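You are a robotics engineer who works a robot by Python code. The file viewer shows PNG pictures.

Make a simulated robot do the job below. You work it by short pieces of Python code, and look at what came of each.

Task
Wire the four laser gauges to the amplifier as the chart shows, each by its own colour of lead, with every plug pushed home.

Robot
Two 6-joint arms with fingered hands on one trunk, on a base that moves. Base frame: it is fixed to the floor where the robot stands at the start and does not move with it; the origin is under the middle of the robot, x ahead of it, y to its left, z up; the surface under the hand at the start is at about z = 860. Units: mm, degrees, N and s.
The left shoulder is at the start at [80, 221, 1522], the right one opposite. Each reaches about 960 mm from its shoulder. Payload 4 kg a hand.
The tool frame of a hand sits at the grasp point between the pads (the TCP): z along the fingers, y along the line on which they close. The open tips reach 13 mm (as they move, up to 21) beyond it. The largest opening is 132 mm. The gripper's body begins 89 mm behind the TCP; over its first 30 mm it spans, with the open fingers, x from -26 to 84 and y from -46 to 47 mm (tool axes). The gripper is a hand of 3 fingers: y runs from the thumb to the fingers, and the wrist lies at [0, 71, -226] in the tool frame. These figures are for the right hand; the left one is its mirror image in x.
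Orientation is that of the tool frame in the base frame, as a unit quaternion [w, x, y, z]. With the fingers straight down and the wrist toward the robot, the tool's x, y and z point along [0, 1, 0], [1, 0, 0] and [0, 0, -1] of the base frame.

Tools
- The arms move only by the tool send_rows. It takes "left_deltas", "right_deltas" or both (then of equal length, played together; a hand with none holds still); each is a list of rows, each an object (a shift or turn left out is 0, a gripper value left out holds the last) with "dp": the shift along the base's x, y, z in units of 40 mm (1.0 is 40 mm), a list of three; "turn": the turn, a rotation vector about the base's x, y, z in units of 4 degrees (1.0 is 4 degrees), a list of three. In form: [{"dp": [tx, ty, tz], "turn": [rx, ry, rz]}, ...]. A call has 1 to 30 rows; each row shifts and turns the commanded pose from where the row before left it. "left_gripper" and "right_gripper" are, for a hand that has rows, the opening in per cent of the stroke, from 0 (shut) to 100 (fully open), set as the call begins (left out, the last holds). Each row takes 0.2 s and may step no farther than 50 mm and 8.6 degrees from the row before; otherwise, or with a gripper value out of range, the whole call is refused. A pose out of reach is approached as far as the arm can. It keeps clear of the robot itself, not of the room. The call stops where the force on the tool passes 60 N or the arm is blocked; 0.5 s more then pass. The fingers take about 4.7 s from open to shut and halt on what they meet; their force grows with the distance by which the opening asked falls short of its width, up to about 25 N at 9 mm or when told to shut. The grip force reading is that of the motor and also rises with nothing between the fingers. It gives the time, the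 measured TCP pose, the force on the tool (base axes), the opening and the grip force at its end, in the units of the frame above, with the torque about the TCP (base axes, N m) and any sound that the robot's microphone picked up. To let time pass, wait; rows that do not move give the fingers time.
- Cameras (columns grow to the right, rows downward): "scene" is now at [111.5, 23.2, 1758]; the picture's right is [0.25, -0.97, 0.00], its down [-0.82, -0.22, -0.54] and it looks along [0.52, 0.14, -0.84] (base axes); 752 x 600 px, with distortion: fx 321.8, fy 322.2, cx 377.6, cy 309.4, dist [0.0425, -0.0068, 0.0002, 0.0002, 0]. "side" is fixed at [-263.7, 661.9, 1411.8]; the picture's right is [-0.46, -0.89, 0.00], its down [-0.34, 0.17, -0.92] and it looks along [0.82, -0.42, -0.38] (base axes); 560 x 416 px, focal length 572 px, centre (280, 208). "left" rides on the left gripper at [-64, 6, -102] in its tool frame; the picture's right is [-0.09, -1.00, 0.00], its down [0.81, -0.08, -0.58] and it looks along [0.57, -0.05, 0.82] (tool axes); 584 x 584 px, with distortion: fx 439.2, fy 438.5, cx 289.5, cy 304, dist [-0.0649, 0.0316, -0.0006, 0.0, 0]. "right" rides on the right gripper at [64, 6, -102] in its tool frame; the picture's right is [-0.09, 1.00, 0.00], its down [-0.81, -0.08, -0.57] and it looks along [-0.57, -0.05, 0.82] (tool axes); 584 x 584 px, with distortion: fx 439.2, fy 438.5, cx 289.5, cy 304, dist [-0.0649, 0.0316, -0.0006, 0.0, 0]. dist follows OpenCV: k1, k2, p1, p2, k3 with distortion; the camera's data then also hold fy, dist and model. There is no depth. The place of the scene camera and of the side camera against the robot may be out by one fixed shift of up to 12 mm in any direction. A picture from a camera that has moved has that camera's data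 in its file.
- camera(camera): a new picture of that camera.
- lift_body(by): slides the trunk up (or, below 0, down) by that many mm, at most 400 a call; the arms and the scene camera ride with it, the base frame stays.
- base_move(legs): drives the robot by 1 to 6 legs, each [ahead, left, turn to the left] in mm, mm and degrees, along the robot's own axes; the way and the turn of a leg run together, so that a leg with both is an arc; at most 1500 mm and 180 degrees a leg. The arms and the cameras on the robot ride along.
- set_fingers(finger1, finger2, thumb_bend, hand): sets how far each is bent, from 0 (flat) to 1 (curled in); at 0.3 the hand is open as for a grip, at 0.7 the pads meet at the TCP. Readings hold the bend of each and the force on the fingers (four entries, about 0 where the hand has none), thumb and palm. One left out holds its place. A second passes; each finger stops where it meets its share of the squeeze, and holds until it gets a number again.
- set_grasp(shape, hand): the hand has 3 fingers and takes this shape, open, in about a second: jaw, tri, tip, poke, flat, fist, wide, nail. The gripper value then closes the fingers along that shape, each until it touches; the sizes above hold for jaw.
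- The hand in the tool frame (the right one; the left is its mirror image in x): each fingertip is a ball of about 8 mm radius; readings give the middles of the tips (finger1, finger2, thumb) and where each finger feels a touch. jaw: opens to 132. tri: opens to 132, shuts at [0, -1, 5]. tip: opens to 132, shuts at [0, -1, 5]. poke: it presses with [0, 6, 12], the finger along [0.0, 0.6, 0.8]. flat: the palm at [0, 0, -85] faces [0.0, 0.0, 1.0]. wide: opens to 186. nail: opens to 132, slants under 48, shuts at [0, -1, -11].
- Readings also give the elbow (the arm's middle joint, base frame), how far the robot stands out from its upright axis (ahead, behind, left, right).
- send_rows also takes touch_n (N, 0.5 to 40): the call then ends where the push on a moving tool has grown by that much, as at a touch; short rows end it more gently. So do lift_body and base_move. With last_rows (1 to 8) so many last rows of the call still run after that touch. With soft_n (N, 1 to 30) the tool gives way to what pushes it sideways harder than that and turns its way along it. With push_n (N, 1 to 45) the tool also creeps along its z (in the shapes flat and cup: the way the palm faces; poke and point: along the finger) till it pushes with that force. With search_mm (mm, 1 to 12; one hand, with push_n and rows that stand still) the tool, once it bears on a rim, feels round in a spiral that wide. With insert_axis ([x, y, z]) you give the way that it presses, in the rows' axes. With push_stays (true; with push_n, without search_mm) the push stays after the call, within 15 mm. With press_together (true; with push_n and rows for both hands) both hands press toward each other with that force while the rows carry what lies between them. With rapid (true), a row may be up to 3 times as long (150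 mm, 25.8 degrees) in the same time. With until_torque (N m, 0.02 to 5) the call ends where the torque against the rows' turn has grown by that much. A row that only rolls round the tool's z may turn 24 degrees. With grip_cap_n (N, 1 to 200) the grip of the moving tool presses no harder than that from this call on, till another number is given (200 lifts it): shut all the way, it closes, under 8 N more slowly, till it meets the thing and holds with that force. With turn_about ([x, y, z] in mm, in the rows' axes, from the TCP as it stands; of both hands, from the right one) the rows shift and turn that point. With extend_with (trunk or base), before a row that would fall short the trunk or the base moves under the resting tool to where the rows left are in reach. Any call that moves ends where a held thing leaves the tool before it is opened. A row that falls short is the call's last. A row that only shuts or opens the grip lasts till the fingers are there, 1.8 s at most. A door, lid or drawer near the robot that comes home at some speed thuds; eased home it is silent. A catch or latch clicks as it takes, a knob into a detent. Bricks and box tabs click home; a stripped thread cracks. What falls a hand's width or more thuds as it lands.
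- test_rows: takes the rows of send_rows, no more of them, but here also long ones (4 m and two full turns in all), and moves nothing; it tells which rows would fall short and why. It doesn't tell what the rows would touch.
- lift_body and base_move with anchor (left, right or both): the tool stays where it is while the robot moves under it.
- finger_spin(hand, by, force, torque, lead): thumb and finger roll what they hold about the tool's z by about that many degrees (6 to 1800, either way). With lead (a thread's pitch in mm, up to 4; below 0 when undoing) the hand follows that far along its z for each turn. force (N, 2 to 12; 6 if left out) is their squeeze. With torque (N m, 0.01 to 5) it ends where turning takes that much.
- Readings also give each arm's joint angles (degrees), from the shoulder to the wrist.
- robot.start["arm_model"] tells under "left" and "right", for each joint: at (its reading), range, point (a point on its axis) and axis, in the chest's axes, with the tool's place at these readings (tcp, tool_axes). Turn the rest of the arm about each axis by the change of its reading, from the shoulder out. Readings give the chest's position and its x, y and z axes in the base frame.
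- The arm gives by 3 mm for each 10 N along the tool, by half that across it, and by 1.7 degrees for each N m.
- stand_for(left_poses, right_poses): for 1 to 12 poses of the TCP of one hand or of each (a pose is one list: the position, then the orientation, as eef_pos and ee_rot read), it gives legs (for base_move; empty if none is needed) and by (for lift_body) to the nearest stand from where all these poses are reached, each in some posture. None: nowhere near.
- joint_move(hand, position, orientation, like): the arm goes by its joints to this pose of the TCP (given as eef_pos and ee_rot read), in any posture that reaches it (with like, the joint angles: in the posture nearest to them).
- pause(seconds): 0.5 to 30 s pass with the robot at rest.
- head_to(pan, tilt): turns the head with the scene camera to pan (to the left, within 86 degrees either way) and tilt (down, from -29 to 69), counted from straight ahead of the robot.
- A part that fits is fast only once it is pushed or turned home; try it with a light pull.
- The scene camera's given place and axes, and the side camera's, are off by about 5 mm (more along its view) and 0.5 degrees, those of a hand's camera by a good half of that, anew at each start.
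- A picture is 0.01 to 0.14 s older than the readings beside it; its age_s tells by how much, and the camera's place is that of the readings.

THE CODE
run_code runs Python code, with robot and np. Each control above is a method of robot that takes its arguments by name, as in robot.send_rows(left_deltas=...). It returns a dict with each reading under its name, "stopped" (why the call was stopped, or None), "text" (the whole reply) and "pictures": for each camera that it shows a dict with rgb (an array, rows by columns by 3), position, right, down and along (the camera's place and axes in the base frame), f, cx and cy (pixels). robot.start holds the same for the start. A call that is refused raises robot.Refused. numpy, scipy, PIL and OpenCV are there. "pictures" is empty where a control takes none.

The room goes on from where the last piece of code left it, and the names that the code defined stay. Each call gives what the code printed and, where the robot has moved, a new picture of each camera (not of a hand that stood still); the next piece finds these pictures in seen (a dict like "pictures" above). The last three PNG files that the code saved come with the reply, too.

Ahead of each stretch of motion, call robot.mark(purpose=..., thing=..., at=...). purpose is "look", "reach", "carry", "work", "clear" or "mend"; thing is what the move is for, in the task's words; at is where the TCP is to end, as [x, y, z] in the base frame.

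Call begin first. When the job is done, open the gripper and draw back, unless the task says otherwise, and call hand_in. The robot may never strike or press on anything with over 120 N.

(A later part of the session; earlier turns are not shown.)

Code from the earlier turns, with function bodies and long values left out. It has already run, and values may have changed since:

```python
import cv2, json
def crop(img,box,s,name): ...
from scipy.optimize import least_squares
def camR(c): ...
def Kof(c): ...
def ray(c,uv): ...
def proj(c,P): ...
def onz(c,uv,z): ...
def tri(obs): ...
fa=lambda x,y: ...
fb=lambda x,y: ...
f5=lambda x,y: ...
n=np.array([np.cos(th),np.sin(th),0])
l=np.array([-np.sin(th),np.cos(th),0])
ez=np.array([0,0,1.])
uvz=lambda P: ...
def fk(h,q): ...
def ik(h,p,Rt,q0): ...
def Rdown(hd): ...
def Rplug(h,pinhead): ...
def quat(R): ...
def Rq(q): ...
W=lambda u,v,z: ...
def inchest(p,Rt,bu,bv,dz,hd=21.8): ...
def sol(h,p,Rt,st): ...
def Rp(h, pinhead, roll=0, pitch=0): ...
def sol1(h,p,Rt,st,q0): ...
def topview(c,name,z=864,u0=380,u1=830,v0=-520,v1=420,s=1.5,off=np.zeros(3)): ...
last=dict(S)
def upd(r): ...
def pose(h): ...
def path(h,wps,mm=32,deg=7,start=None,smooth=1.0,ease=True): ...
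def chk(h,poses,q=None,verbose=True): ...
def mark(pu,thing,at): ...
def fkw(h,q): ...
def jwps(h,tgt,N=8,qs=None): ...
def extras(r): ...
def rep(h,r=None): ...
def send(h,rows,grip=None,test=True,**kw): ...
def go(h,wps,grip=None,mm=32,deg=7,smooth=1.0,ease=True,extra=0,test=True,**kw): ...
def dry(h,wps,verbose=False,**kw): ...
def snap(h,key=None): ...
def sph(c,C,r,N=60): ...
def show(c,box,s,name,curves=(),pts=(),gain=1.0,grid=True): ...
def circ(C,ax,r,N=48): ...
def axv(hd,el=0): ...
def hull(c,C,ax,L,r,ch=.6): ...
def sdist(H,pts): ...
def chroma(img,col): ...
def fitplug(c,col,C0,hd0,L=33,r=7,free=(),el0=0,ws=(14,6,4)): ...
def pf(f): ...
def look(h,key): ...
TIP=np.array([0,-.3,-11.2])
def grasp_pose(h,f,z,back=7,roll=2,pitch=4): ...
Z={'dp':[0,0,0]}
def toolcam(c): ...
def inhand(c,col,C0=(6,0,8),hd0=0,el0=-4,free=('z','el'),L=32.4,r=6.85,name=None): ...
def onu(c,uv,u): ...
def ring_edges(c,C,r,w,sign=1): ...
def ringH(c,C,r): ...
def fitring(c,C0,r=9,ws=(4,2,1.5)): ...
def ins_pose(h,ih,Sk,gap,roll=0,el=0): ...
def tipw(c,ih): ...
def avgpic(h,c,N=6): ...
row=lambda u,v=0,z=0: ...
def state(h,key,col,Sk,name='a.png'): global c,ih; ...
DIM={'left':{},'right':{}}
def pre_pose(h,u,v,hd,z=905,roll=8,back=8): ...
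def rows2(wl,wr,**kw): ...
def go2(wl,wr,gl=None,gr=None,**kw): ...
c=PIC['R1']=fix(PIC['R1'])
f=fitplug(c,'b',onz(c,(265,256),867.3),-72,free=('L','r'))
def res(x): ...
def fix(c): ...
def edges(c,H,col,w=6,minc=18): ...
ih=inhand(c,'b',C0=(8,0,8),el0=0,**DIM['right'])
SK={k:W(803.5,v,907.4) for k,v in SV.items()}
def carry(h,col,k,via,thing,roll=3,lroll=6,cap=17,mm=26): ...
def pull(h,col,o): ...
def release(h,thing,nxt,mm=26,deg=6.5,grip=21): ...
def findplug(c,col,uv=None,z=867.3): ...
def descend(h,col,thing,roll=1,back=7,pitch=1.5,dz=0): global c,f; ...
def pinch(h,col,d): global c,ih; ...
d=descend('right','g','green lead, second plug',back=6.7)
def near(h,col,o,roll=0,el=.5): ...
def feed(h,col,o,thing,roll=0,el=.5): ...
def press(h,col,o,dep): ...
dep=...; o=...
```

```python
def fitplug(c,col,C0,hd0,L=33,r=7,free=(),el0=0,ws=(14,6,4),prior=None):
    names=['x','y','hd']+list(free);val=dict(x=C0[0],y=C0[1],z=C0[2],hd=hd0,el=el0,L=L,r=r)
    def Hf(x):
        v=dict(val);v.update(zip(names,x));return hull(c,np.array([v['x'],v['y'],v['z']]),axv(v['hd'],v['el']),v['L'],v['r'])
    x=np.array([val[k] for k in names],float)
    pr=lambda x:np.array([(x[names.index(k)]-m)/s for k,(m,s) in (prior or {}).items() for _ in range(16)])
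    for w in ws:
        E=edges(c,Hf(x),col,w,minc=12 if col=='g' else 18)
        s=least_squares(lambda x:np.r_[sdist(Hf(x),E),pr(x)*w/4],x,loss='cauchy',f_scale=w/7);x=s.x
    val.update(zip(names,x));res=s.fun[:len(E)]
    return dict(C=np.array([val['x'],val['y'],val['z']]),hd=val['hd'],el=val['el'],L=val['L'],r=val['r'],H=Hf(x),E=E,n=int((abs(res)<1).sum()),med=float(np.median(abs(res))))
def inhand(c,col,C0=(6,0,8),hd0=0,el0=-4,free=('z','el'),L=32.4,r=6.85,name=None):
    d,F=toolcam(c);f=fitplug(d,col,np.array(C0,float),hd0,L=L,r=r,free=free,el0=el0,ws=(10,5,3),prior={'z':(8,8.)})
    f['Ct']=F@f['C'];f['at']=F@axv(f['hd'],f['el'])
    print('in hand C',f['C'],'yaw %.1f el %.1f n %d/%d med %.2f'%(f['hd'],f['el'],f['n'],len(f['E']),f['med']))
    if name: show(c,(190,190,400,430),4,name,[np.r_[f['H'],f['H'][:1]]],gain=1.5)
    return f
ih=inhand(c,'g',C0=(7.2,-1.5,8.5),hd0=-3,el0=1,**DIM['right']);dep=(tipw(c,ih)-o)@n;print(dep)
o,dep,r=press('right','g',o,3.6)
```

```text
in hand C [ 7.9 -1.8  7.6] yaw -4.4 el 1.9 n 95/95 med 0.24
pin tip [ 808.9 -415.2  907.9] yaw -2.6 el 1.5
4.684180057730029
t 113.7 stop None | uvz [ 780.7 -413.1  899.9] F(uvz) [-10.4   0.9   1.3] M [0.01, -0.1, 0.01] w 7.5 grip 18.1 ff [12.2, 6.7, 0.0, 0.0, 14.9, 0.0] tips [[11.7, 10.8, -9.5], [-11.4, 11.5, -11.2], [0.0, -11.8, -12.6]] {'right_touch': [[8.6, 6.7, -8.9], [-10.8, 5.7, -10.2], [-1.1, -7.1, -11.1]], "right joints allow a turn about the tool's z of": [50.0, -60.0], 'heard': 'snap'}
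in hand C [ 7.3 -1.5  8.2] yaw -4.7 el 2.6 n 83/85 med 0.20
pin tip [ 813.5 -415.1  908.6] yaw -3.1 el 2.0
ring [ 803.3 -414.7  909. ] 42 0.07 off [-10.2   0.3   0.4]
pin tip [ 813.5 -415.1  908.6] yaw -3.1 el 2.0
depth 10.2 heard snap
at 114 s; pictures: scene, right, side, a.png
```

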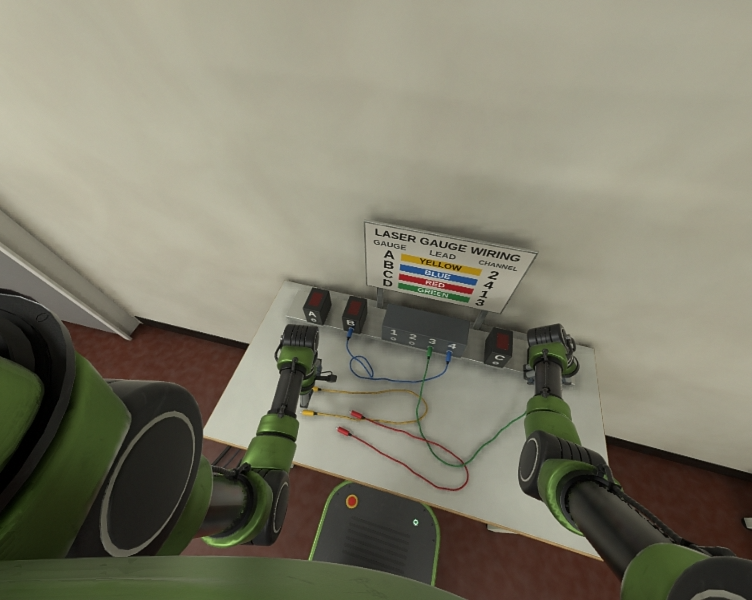

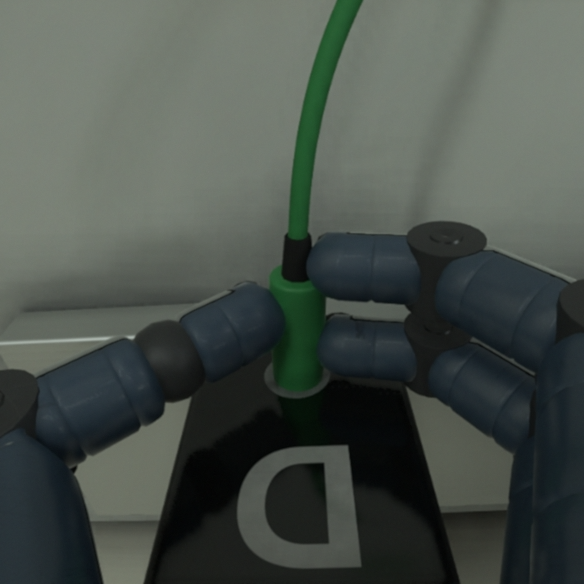

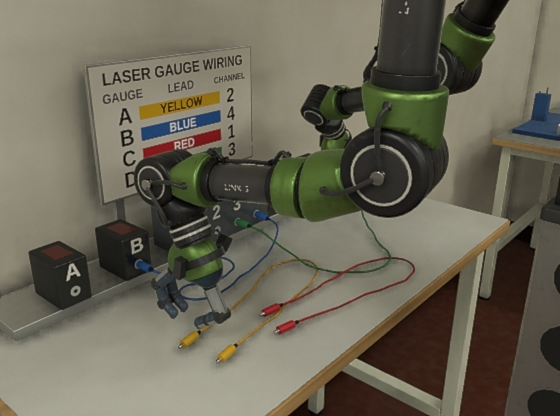

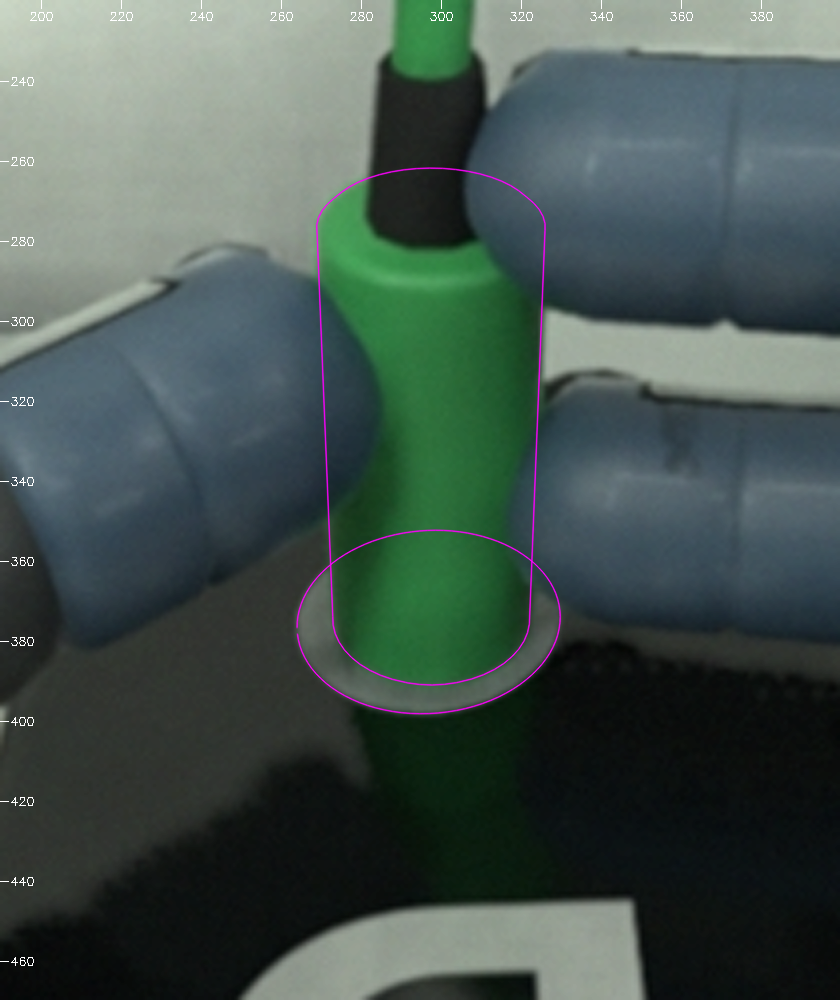

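```python
ok=pull('right','g',o)
if ok:
    nx=[(W(730,-385,955),Rp('right',28,0,1))]
    w=release('right','green plug in gauge D',nx);mark('clear','green plug in gauge D',nx[-1][0]);go('right',w,mm=22)
    d=descend('left','y','yellow lead, first plug',back=7.2,roll=1.5)
    print(pinch('left','y',d))
```

```text
t 115.2 stop None | uvz [ 780.3 -412.3  899.5] F(uvz) [ 4.3 -0.2 -0.6] M [-0.03, 0.05, -0.02] w 6.3 grip 17.6 ff [8.8, 6.1, 0.0, 0.1, 13.9, 0.0] tips [[12.3, 9.7, -10.2], [-11.4, 11.5, -11.2], [0.0, -11.8, -12.6]] {'right_touch': [[8.0, 5.0, -6.3], [-10.5, 5.2, -10.4], [-0.5, -7.1, -10.7]], "right joints allow a turn about the tool's z of": [60.0, -60.0]}
in hand C [ 8.9 -1.8  7.2] yaw -4.5 el 2.5 n 89/90 med 0.17
pin tip [ 814.2 -415.2  907.8] yaw -2.8 el 2.2
ring [ 803.5 -414.8  908.6] 43 0.07 off [-10.7   0.3   0.8]
pin tip [ 814.2 -415.2  907.8] yaw -2.8 el 2.2
PULL 4.3 depth 10.7 None
t 117.8 stop None | uvz [ 779.6 -412.1  898.6] F(uvz) [-0.5  0.2  0.6] M [0.04, 0.0, -0.02] w 26.7 grip 0.1 ff [0.0, 0.1, 0.1, 0.1, 0.0, 0.1] tips [[11.6, 21.9, -10.0], [-11.5, 20.4, -11.1], [-0.3, -23.1, -12.1]] {'left_mean force': [0.14, 0.07, 0.08], 'right_mean force': [0.71, -0.14, -0.1], "right joints allow a turn about the tool's z of": [60.0, -60.0]}
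t 119.7 stop None | uvz [ 727.7 -385.6  956.3] F(uvz) [-0.6  0.4  0.3] M [-0.02, 0.02, 0.0] w 26.9 grip 0.0 ff [0.0, 0.0, 0.0, 0.0, 0.0, 0.1] tips [[11.6, 21.9, -10.0], [-12.0, 22.6, -11.0], [-0.3, -23.1, -12.1]] {"right joints allow a turn about the tool's z of": [60.0, -60.0]}
C [595.6 235.5 867.3] hd 120.4 el 0.0 L 32.46 r 6.90 n 159/159 med 0.04
t 121.3 stop None | uvz [597.1 227.8 862.2] F(uvz) [-0.1  0.6  0.5] M [0.02, -0.01, -0.02] w 27.9 grip 0.0 ff [0.0, 0.0, 0.1, 0.0, 0.0, 0.1] tips [[-11.6, 22.0, -10.3], [11.7, 21.6, -10.6], [0.0, -23.0, -11.9]] {"left joints allow a turn about the tool's z of": [170.0, -170.0]}
C [596.1 235.2 867.3] hd 120.4 el 0.0 L 32.40 r 6.87 n 185/185 med 0.07
rest [-0.2 -0.8  0.1]
t 122.4 stop None | uvz [597.5 227.6 859.3] F(uvz) [-0.5  0.4  0.2] M [0.02, -0.01, 0.04] w 27.9 grip 0.0 ff [0.1, 0.0, 0.1, 0.0, 0.1, 0.0] tips [[-11.6, 22.0, -10.3], [11.7, 21.6, -10.6], [0.0, -23.0, -11.9]] {'left_mean force': [0.49, -0.07, 0.22], 'right_mean force': [0.11, -0.14, 0.01], "left joints allow a turn about the tool's z of": [170.0, -170.0]}
t 123.9 stop None | uvz [597.8 228.4 858.5] F(uvz) [-0.1  0.1  1.8] M [0.01, 0.02, 0.03] w 8.7 grip 5.1 ff [1.8, 2.8, 0.1, 0.1, 4.6, 0.1] tips [[-11.4, 12.3, -10.6], [11.9, 11.7, -10.5], [0.1, -13.3, -13.0]] {'left_mean force': [-0.13, -0.68, 1.05], 'left_touch': [[-6.6, 6.7, -10.1], [10.8, 5.6, -9.9], [0.4, -6.7, -10.2]], 'right_mean force': [0.38, 0.1, -0.01], "left joints allow a turn about the tool's z of": [170.0, -170.0]}
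in hand C [6.8 0.8 9.7] yaw 4.8 el -2.3 n 96/96 med 0.12
True
at 124 s; pictures: scene, right, left, side, a.png
```

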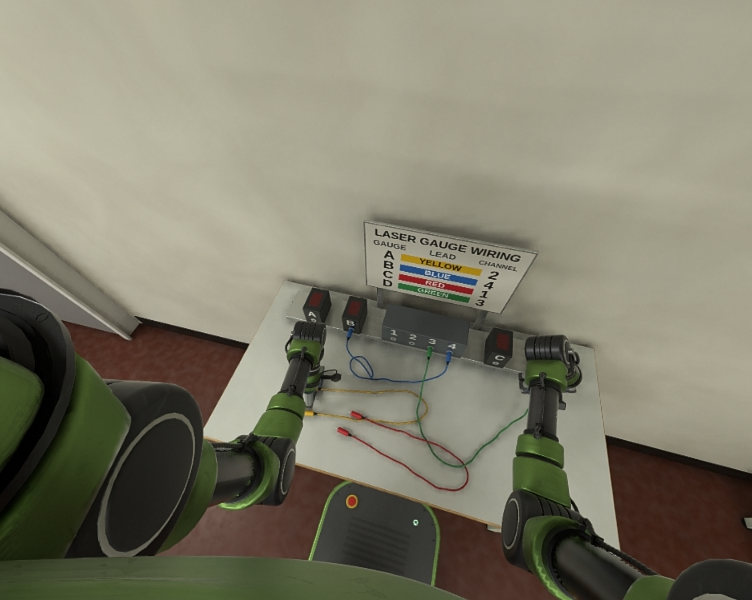

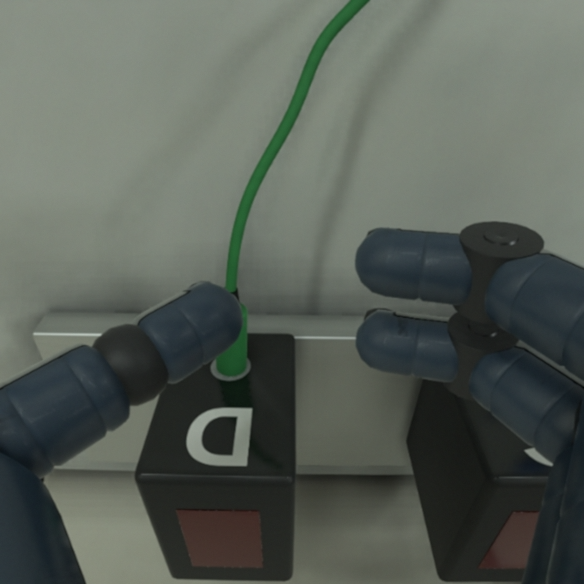

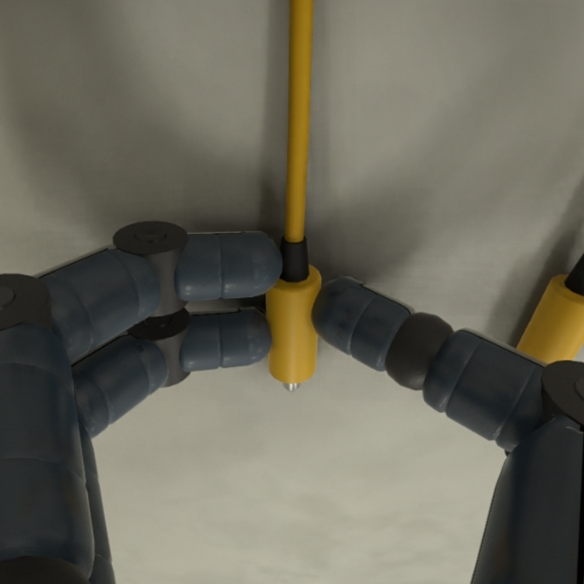

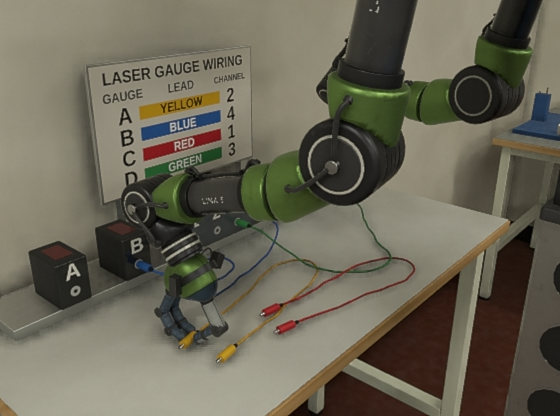

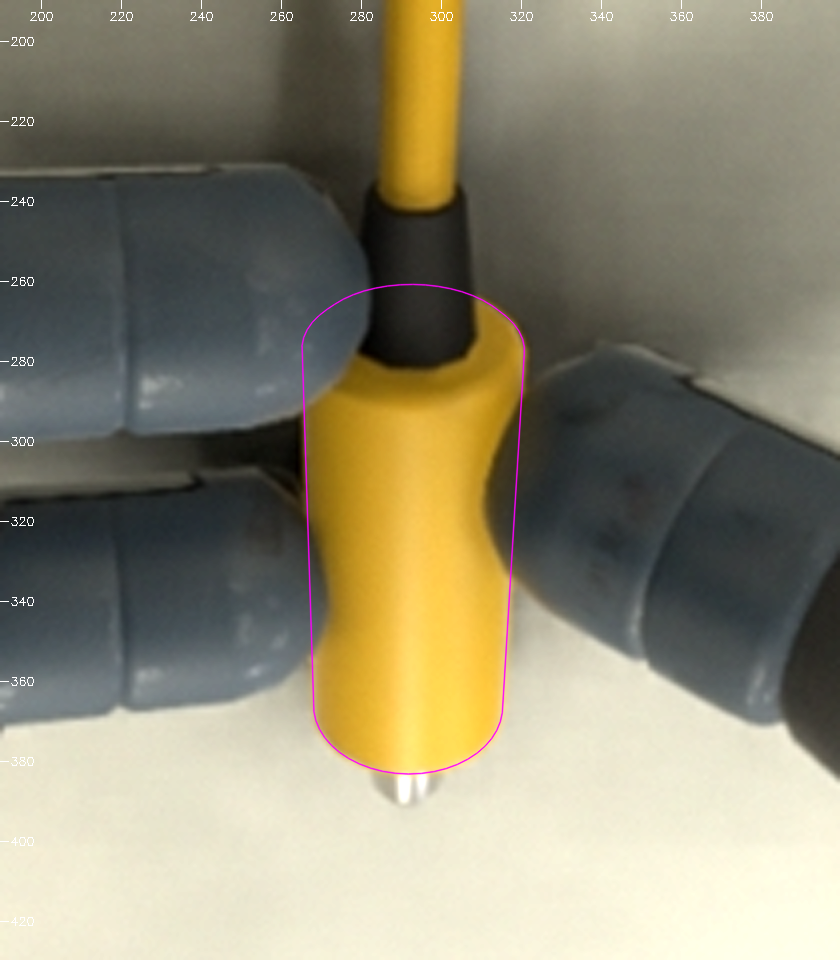

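```python
SK['A']=W(803.5,306,907.4)
o=carry('left','y','A',[(W(660,278,908),Rp('left',72,10))],'yellow plug to gauge A',roll=0,lroll=7,cap=12)
if np.linalg.norm(o-SK['A'])<8 and abs(ih['el'])<10: o=near('left','y',o)
```

```text
22 [  9.   19.3   0.   56.2 -41.6 -68.5 -89.5]
t 128.8 stop None | uvz [740.7 303.9 900.3] F(uvz) [ 0.3 -0.6 -0.6] M [-0.03, 0.01, 0.01] w 7.5 grip 12.2 ff [5.3, 5.1, 0.1, 0.0, 10.1, 0.0] tips [[-11.8, 10.7, -11.1], [11.9, 11.7, -10.5], [0.1, -12.5, -13.0]] {'left_touch': [[-8.7, 6.2, -7.2], [11.3, 5.9, -8.6], [1.1, -5.7, -11.3]], "left joints allow a turn about the tool's z of": [60.0, -280.0]}
in hand C [8.3 1.1 7.9] yaw 7.2 el 1.8 n 95/95 med 0.12
pin tip [774.5 307.  910.5] yaw 2.5 el 3.9
ring [802.6 306.9 906.9] 72 0.05 off [28.1 -0.  -3.6]
pin tip [774.5 307.  910.5] yaw 2.5 el 3.9
t 130.1 stop None | uvz [762.1 306.5 897.7] F(uvz) [-0.8  0.5 -0.5] M [0.0, 0.01, 0.01] w 7.5 grip 12.0 ff [5.7, 4.6, 0.0, 0.0, 9.2, 0.0] tips [[-12.1, 9.8, -11.7], [11.7, 10.4, -11.1], [0.0, -13.3, -12.4]] {'left_touch': [[-10.2, 4.7, -8.1], [11.8, 5.7, -9.7], [0.9, -6.8, -10.0]], "left joints allow a turn about the tool's z of": [60.0, -90.0]}
in hand C [8.3 1.5 8. ] yaw 7.7 el 2.7 n 93/94 med 0.17
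pin tip [796.2 307.6 907. ] yaw 0.6 el 1.7
ring [802.9 305.5 907.1] 65 0.07 off [ 6.7 -2.1  0.2]
at 130 s; pictures: scene, left, side, a.png
```

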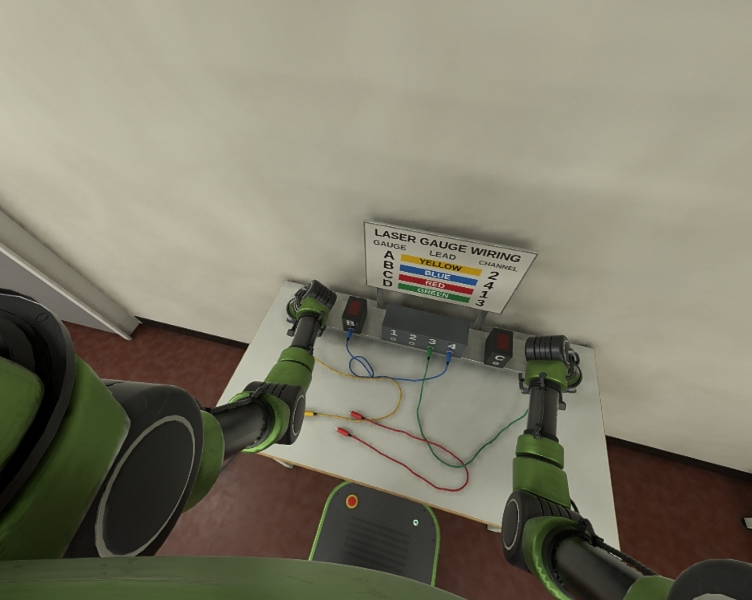

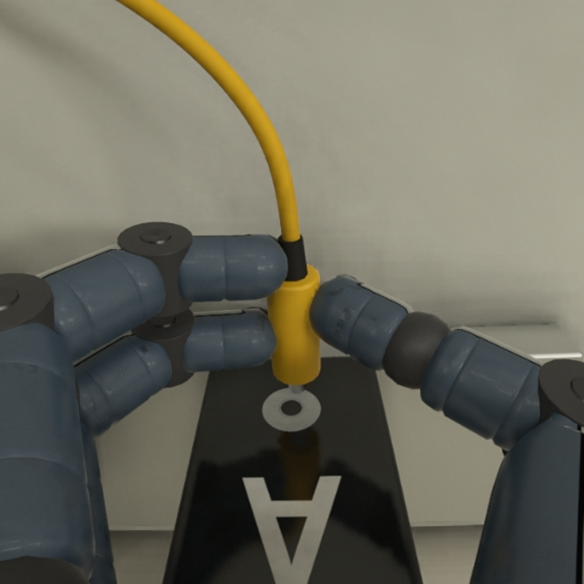

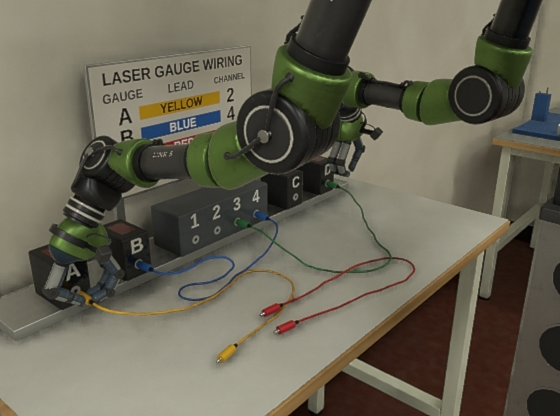

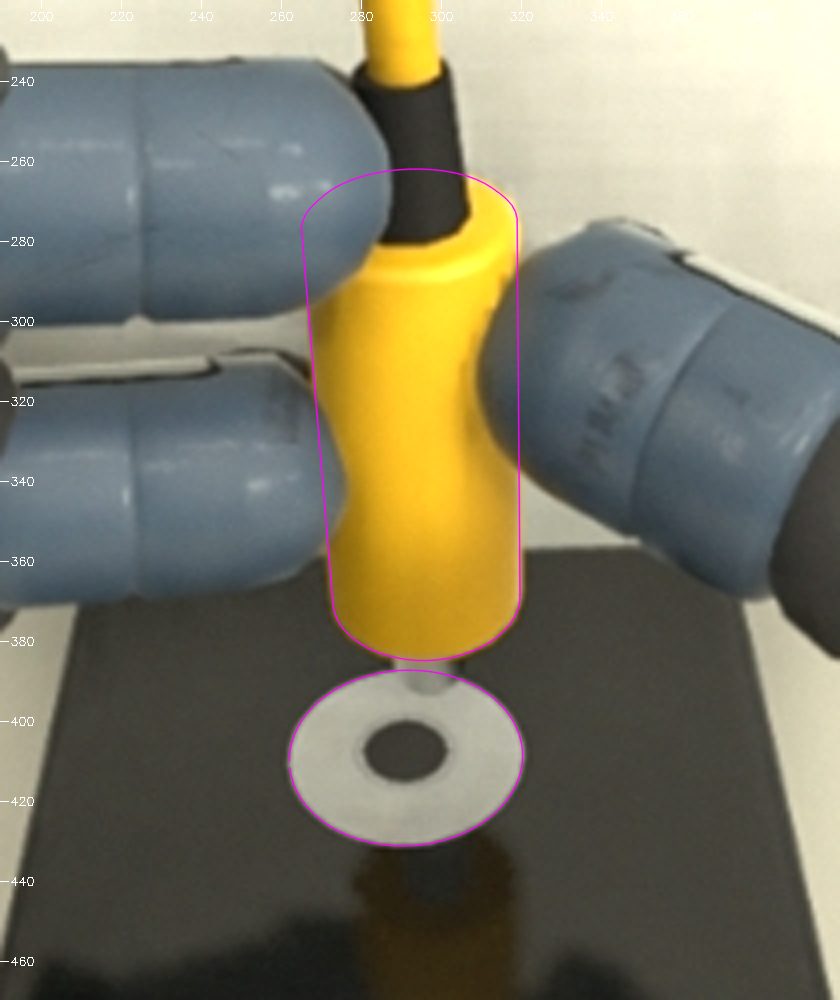

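```python
o,dep=feed('left','y',o,'yellow plug into gauge A',el=1.7)
if dep>2.5: o,dep,r=press('left','y',o,dep)
topview(snap('scene'),'b.png',off=W(7,0,0));
```

```text
pin tip [796.2 307.6 907. ] yaw 0.6 el 1.7
t 132.1 stop stopped in row 6 (left hand): the force on the tool changed by as much as was asked; the commanded pose now lies on the row's line, as far along as the tool got | uvz [772.2 304.6 898.4] F(uvz) [-1.3  0.5  0.9] M [0.02, -0.04, 0.06] w 6.6 grip 11.7 ff [5.5, 4.5, 0.0, 0.1, 10.5, 0.0] tips [[-11.9, 10.8, -10.7], [11.7, 10.4, -11.1], [0.0, -13.3, -12.4]] {'left_touch': [[-11.8, 4.6, -7.3], [10.7, 5.2, -7.2], [0.6, -7.4, -9.2]], "left joints allow a turn about the tool's z of": [60.0, -70.0], 'stopped in row 6 (left hand)': "the force on the tool changed by as much as was asked; the commanded pose now lies on the row's line, as far along as the tool got"}
in hand C [7.9 1.9 8. ] yaw 9.3 el 4.8 n 97/99 med 0.13
pin tip [806.3 305.9 908. ] yaw 1.8 el 3.7
ring [802.7 305.8 907.7] 50 0.04 off [-3.5 -0.2 -0.3]
pin tip [806.3 305.9 908. ] yaw 1.8 el 3.7
depth 3.5
t 133.9 stop None | uvz [778.6 305.4 896.7] F(uvz) [-10.6   1.    0.9] M [0.06, -0.1, 0.05] w 7.2 grip 18.5 ff [13.8, 7.5, 0.1, 0.0, 16.0, 0.0] tips [[-11.9, 10.8, -10.7], [11.7, 10.4, -11.1], [0.0, -11.9, -13.3]] {'left_touch': [[-11.3, 4.8, -6.2], [9.9, 5.4, -9.0], [0.7, -6.0, -12.1]], "left joints allow a turn about the tool's z of": [60.0, -60.0], 'heard': 'snap'}
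in hand C [8.2 1.5 7.8] yaw 8.9 el 6.5 n 90/91 med 0.11
pin tip [812.3 306.8 908.1] yaw 1.3 el 5.0
ring [802.4 306.6 907.7] 31 0.08 off [-9.9 -0.1 -0.3]
pin tip [812.3 306.8 908.1] yaw 1.3 el 5.0
depth 9.9 heard snap
at 134 s; pictures: scene, left, side, a.png, b.png
```

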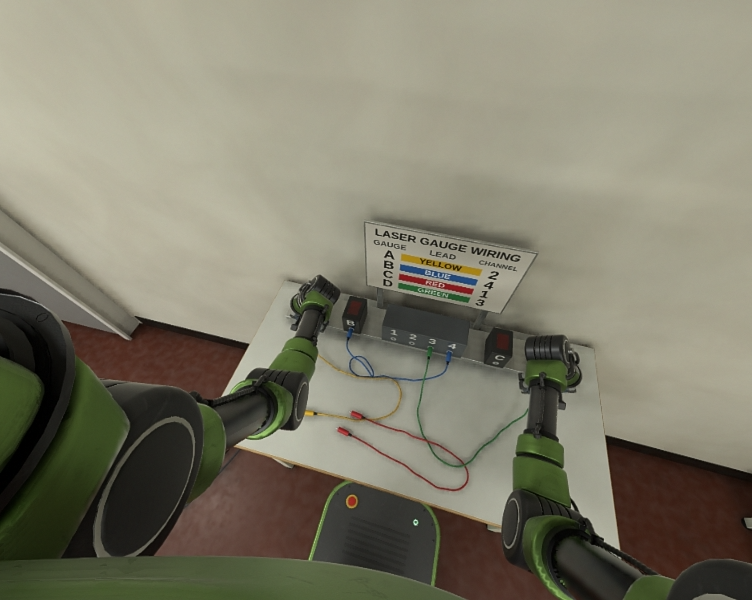

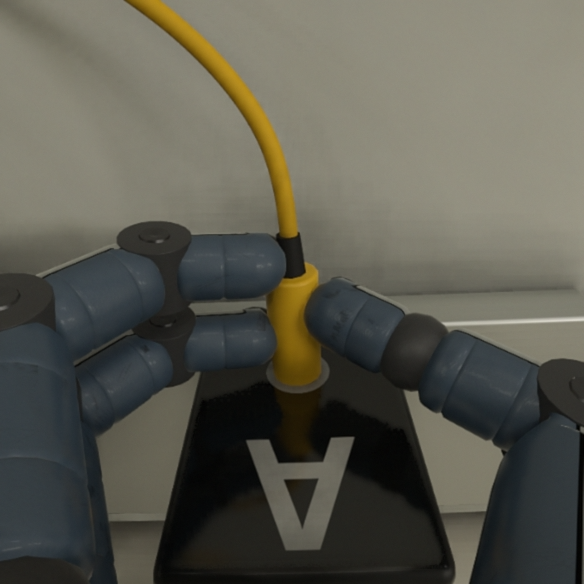

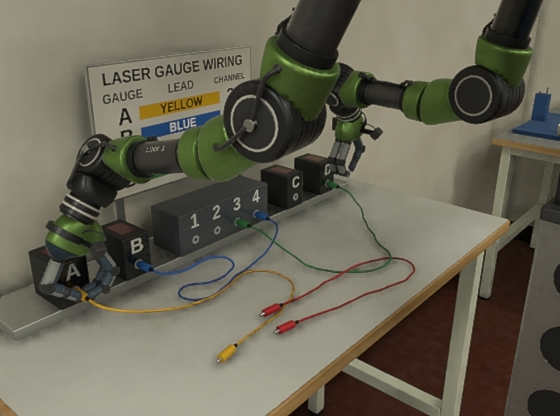

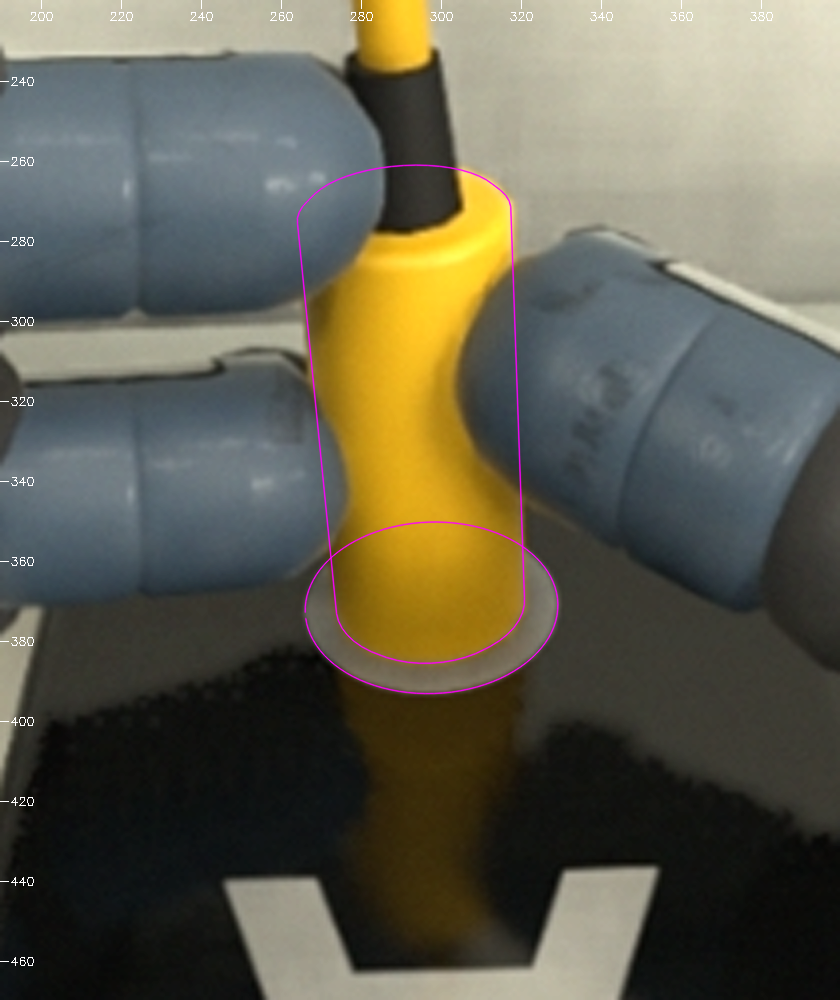

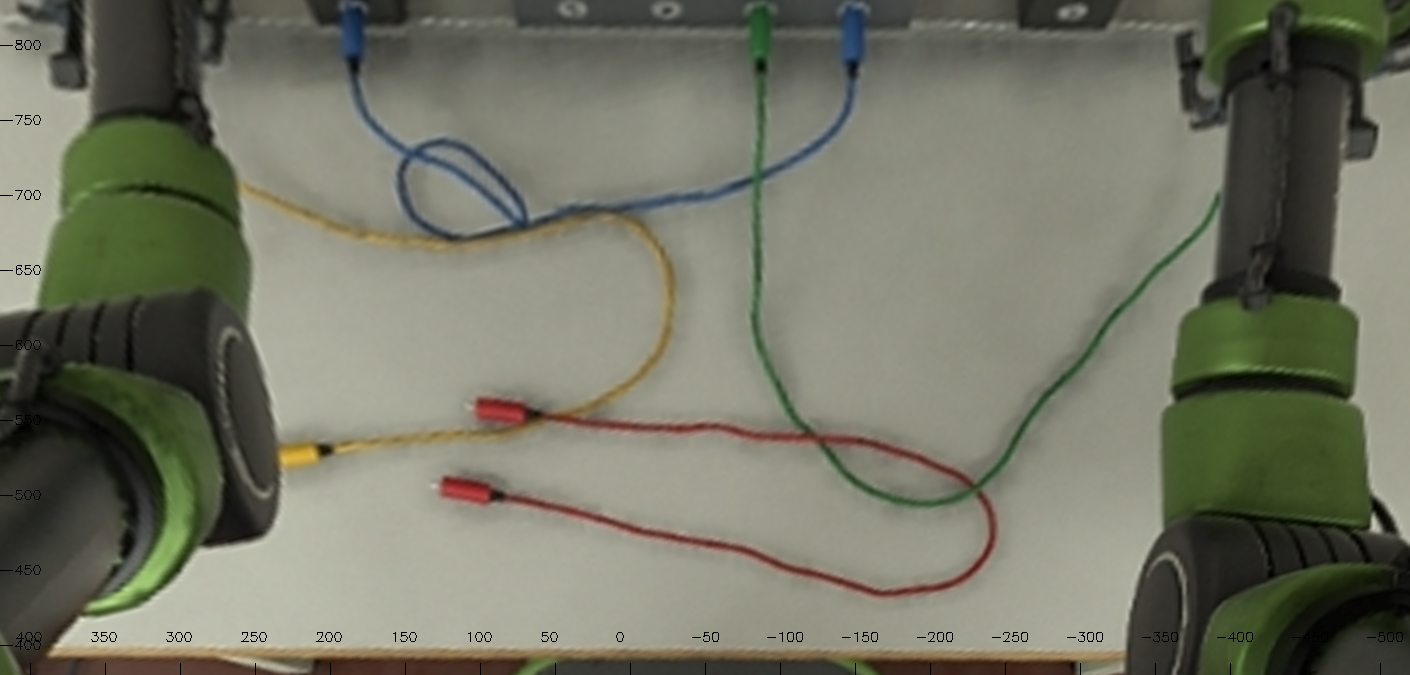

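```python
ok=pull('left','y',o)
if ok:
    nx=[(W(730,275,945),Rp('left',32,6)),(W(630,165,935),Rp('left',75,16)),pre_pose('left',556,86,106,906,13,7)]
    w=release('left','yellow plug in gauge A',nx)
    mark('reach','red lead, first plug',nx[-1][0]);go('left',w,mm=28,deg=6.5)
    c=look('left','t');topview(c,'b.png',z=864,u0=480,u1=640,v0=0,v1=160,s=6)
```

```text
t 135.4 stop None | uvz [778.6 304.4 899.9] F(uvz) [ 4.1  1.5 -1.2] M [0.01, 0.08, 0.05] w 6.4 grip 18.1 ff [7.6, 7.2, 0.1, 0.0, 16.4, 0.1] tips [[-12.7, 10.5, -12.2], [11.7, 9.5, -10.5], [0.0, -11.9, -13.3]] {'left_touch': [[-12.9, 5.6, -7.4], [9.0, 5.0, -7.8], [0.7, -6.2, -9.7]], "left joints allow a turn about the tool's z of": [60.0, -70.0]}
in hand C [8.5 2.  7.1] yaw 8.9 el 3.0 n 85/86 med 0.09
pin tip [813.6 305.8 908.5] yaw 1.3 el 2.0
ring [803.8 305.7 908.2] 29 0.05 off [-9.8 -0.2 -0.3]
pin tip [813.6 305.8 908.5] yaw 1.3 el 2.0
PULL 4.1 depth 9.8 None
t 137.4 stop None | uvz [778.7 304.4 900.2] F(uvz) [-0.2 -0.1  0.4] M [0.02, -0.01, -0.01] w 27.1 grip 0.0 ff [0.1, 0.0, 0.0, 0.0, 0.1, 0.1] tips [[-12.1, 21.1, -10.2], [12.4, 20.7, -9.7], [0.3, -23.5, -12.3]] {'left_mean force': [-0.04, 0.35, -0.05], 'right_mean force': [0.06, 0.11, -0.06], "left joints allow a turn about the tool's z of": [60.0, -70.0]}
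t 141.3 stop None | uvz [553.   78.1 894.6] F(uvz) [-0.1  0.1  0.4] M [0.01, 0.02, 0.02] w 27.2 grip 0.2 ff [0.1, 0.0, 0.0, 0.0, 0.1, 0.0] tips [[-11.7, 22.2, -10.1], [12.4, 20.7, -9.7], [0.3, -23.5, -12.3]] {"left joints allow a turn about the tool's z of": [180.0, -150.0]}
at 141 s; pictures: scene, left, side, a.png, b.png
```

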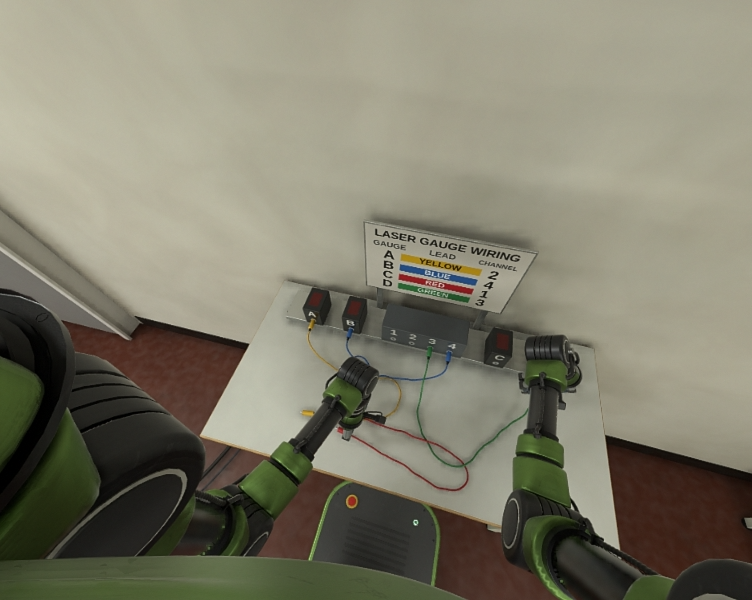

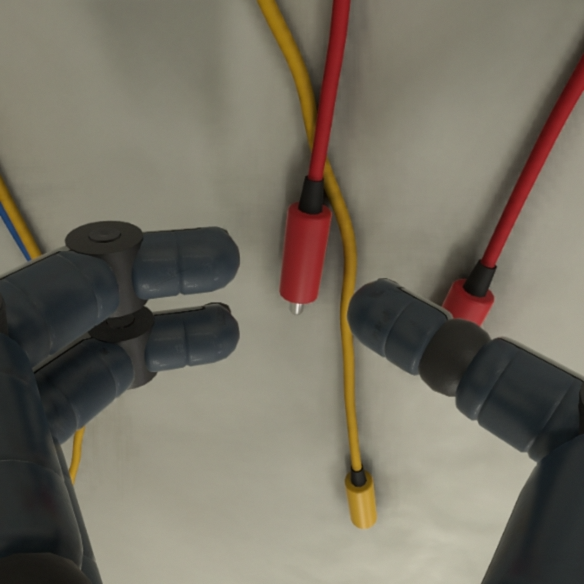

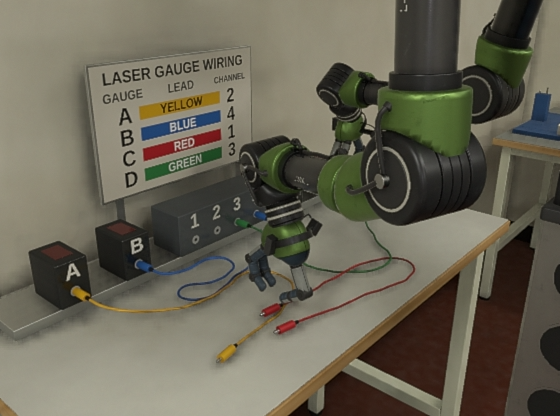

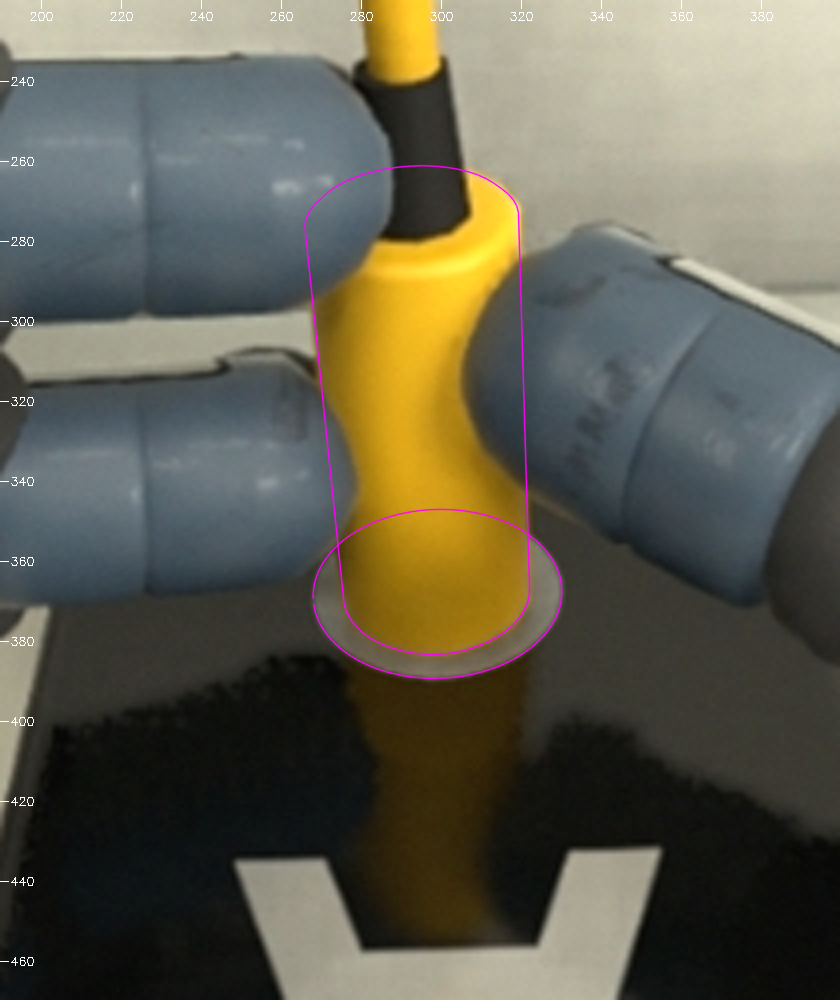

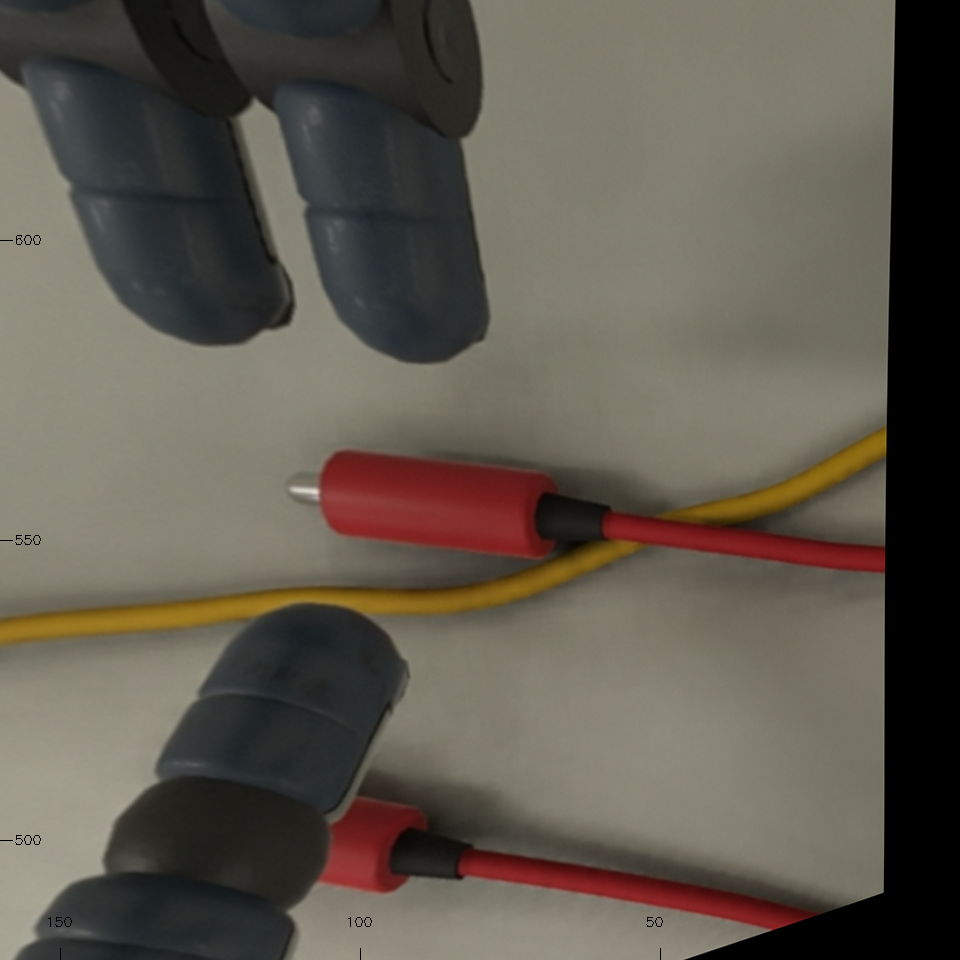

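```python
C0,hd0=findplug(c,'r');f=fitplug(c,'r',C0,hd0,free=('L','r'));pf(f);DIM['left']=dict(L=f['L'],r=f['r'])
side=axv(f['hd']-90)
g=grasp_pose('left',f,876,6.7,3,1.5);p1=g[0]+side*3.5
mark('reach','red lead, first plug',p1+side*13-ez*5)
go('left',[(p1,g[1])],mm=12,deg=4,grip=17)
c=look('left','t');f=fitplug(c,'r',f['C'],f['hd'],free=('L','r'));pf(f);print('tcp',uvz(c['tcp']),'thumb',uvz(c['tcp']+c['R']@c['tips'][2]))
```

```text
C [555.3  84.  867.3] hd 105.2 el 0.0 L 32.45 r 6.91 n 160/160 med 0.10
t 142.6 stop None | uvz [558.8  76.1 864.6] F(uvz) [ 0.8  0.4 -0.5] M [-0.03, 0.0, -0.01] w 22.8 grip 0.0 ff [0.0, 0.0, 0.0, 0.0, 0.0, 0.1] tips [[-12.3, 19.3, -10.5], [12.4, 18.6, -10.9], [0.0, -21.0, -12.0]] {"left joints allow a turn about the tool's z of": [180.0, -160.0]}
C [556.2  83.6 867.3] hd 105.2 el 0.0 L 32.40 r 6.88 n 181/181 med 0.10
tcp [559.8  76.6 864.5] thumb [538.3  78.7 875.4]
at 143 s; pictures: scene, left, side
```

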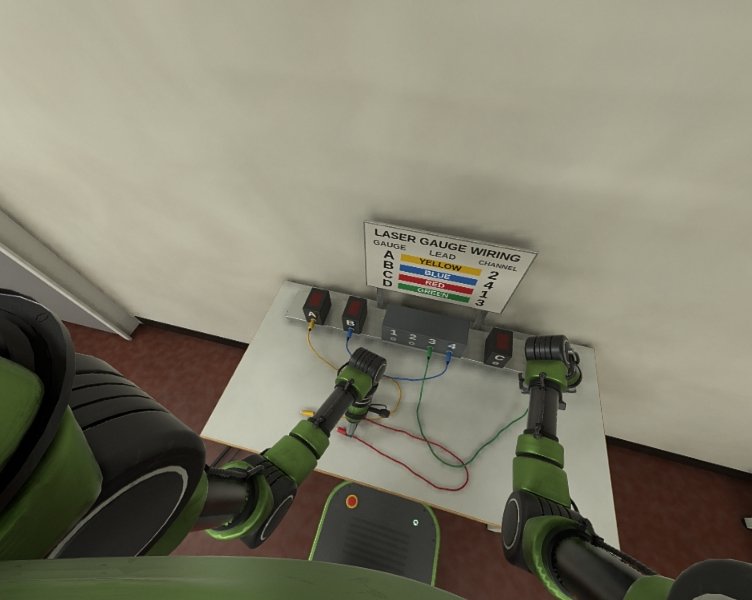

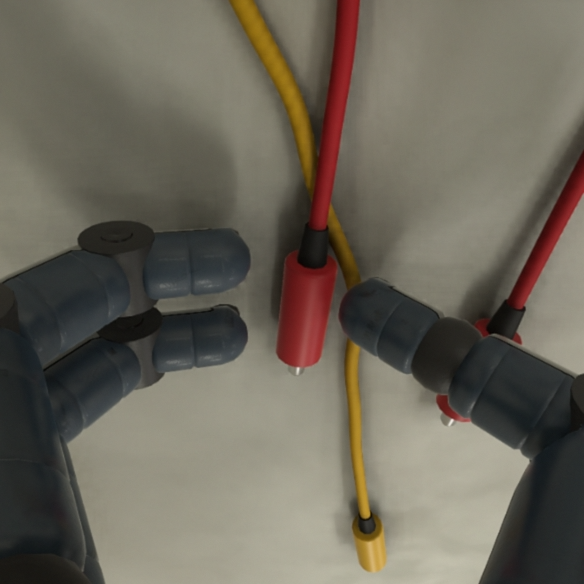

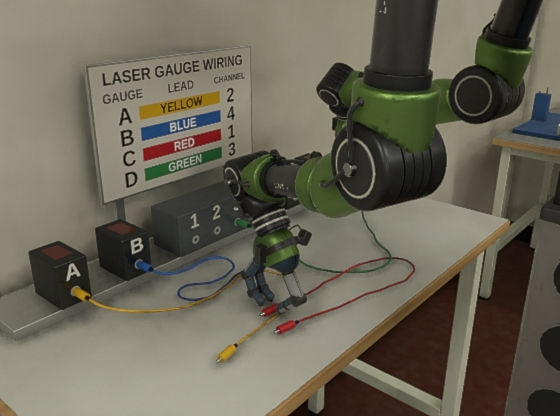

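```python
srow=lambda s,z:{'dp':[float(x) for x in (side*s+ez*z)/40]}
r=send('left',[srow(4,-.4),srow(3,-.8),srow(3,-1.4),srow(3,-1),srow(3,0)],touch_n=4)
c=look('left','t');C0,hd0=findplug(c,'r',(305,310));f=fitplug(c,'r',C0,hd0,free=('L','r'));pf(f);print('tcp',uvz(c['tcp']),'thumb',uvz(c['tcp']+c['R']@c['tips'][2]),'in tool',c['R'].T@(f['C']-c['tcp']))
show(c,(190,150,440,430),4,'a.png',[f['H']],gain=1.5)
```

```text
t 144.1 stop None | uvz [574.3  74.4 860.7] F(uvz) [-0.9  0.1  0.1] M [0.01, 0.01, 0.03] w 23.0 grip 0.1 ff [0.0, 0.1, 0.1, 0.0, 0.1, 0.0] tips [[-12.3, 19.3, -10.5], [12.4, 18.6, -10.9], [0.0, -21.0, -12.0]] {"left joints allow a turn about the tool's z of": [180.0, -160.0]}
C [570.3  80.7 867.3] hd 94.3 el 0.0 L 32.32 r 6.93 n 176/176 med 0.09
tcp [575.   75.4 860.6] thumb [553.5  77.5 871.4] in tool [ 4.9 -4.9 -6.9]
at 144 s; pictures: scene, left, side, a.png
```

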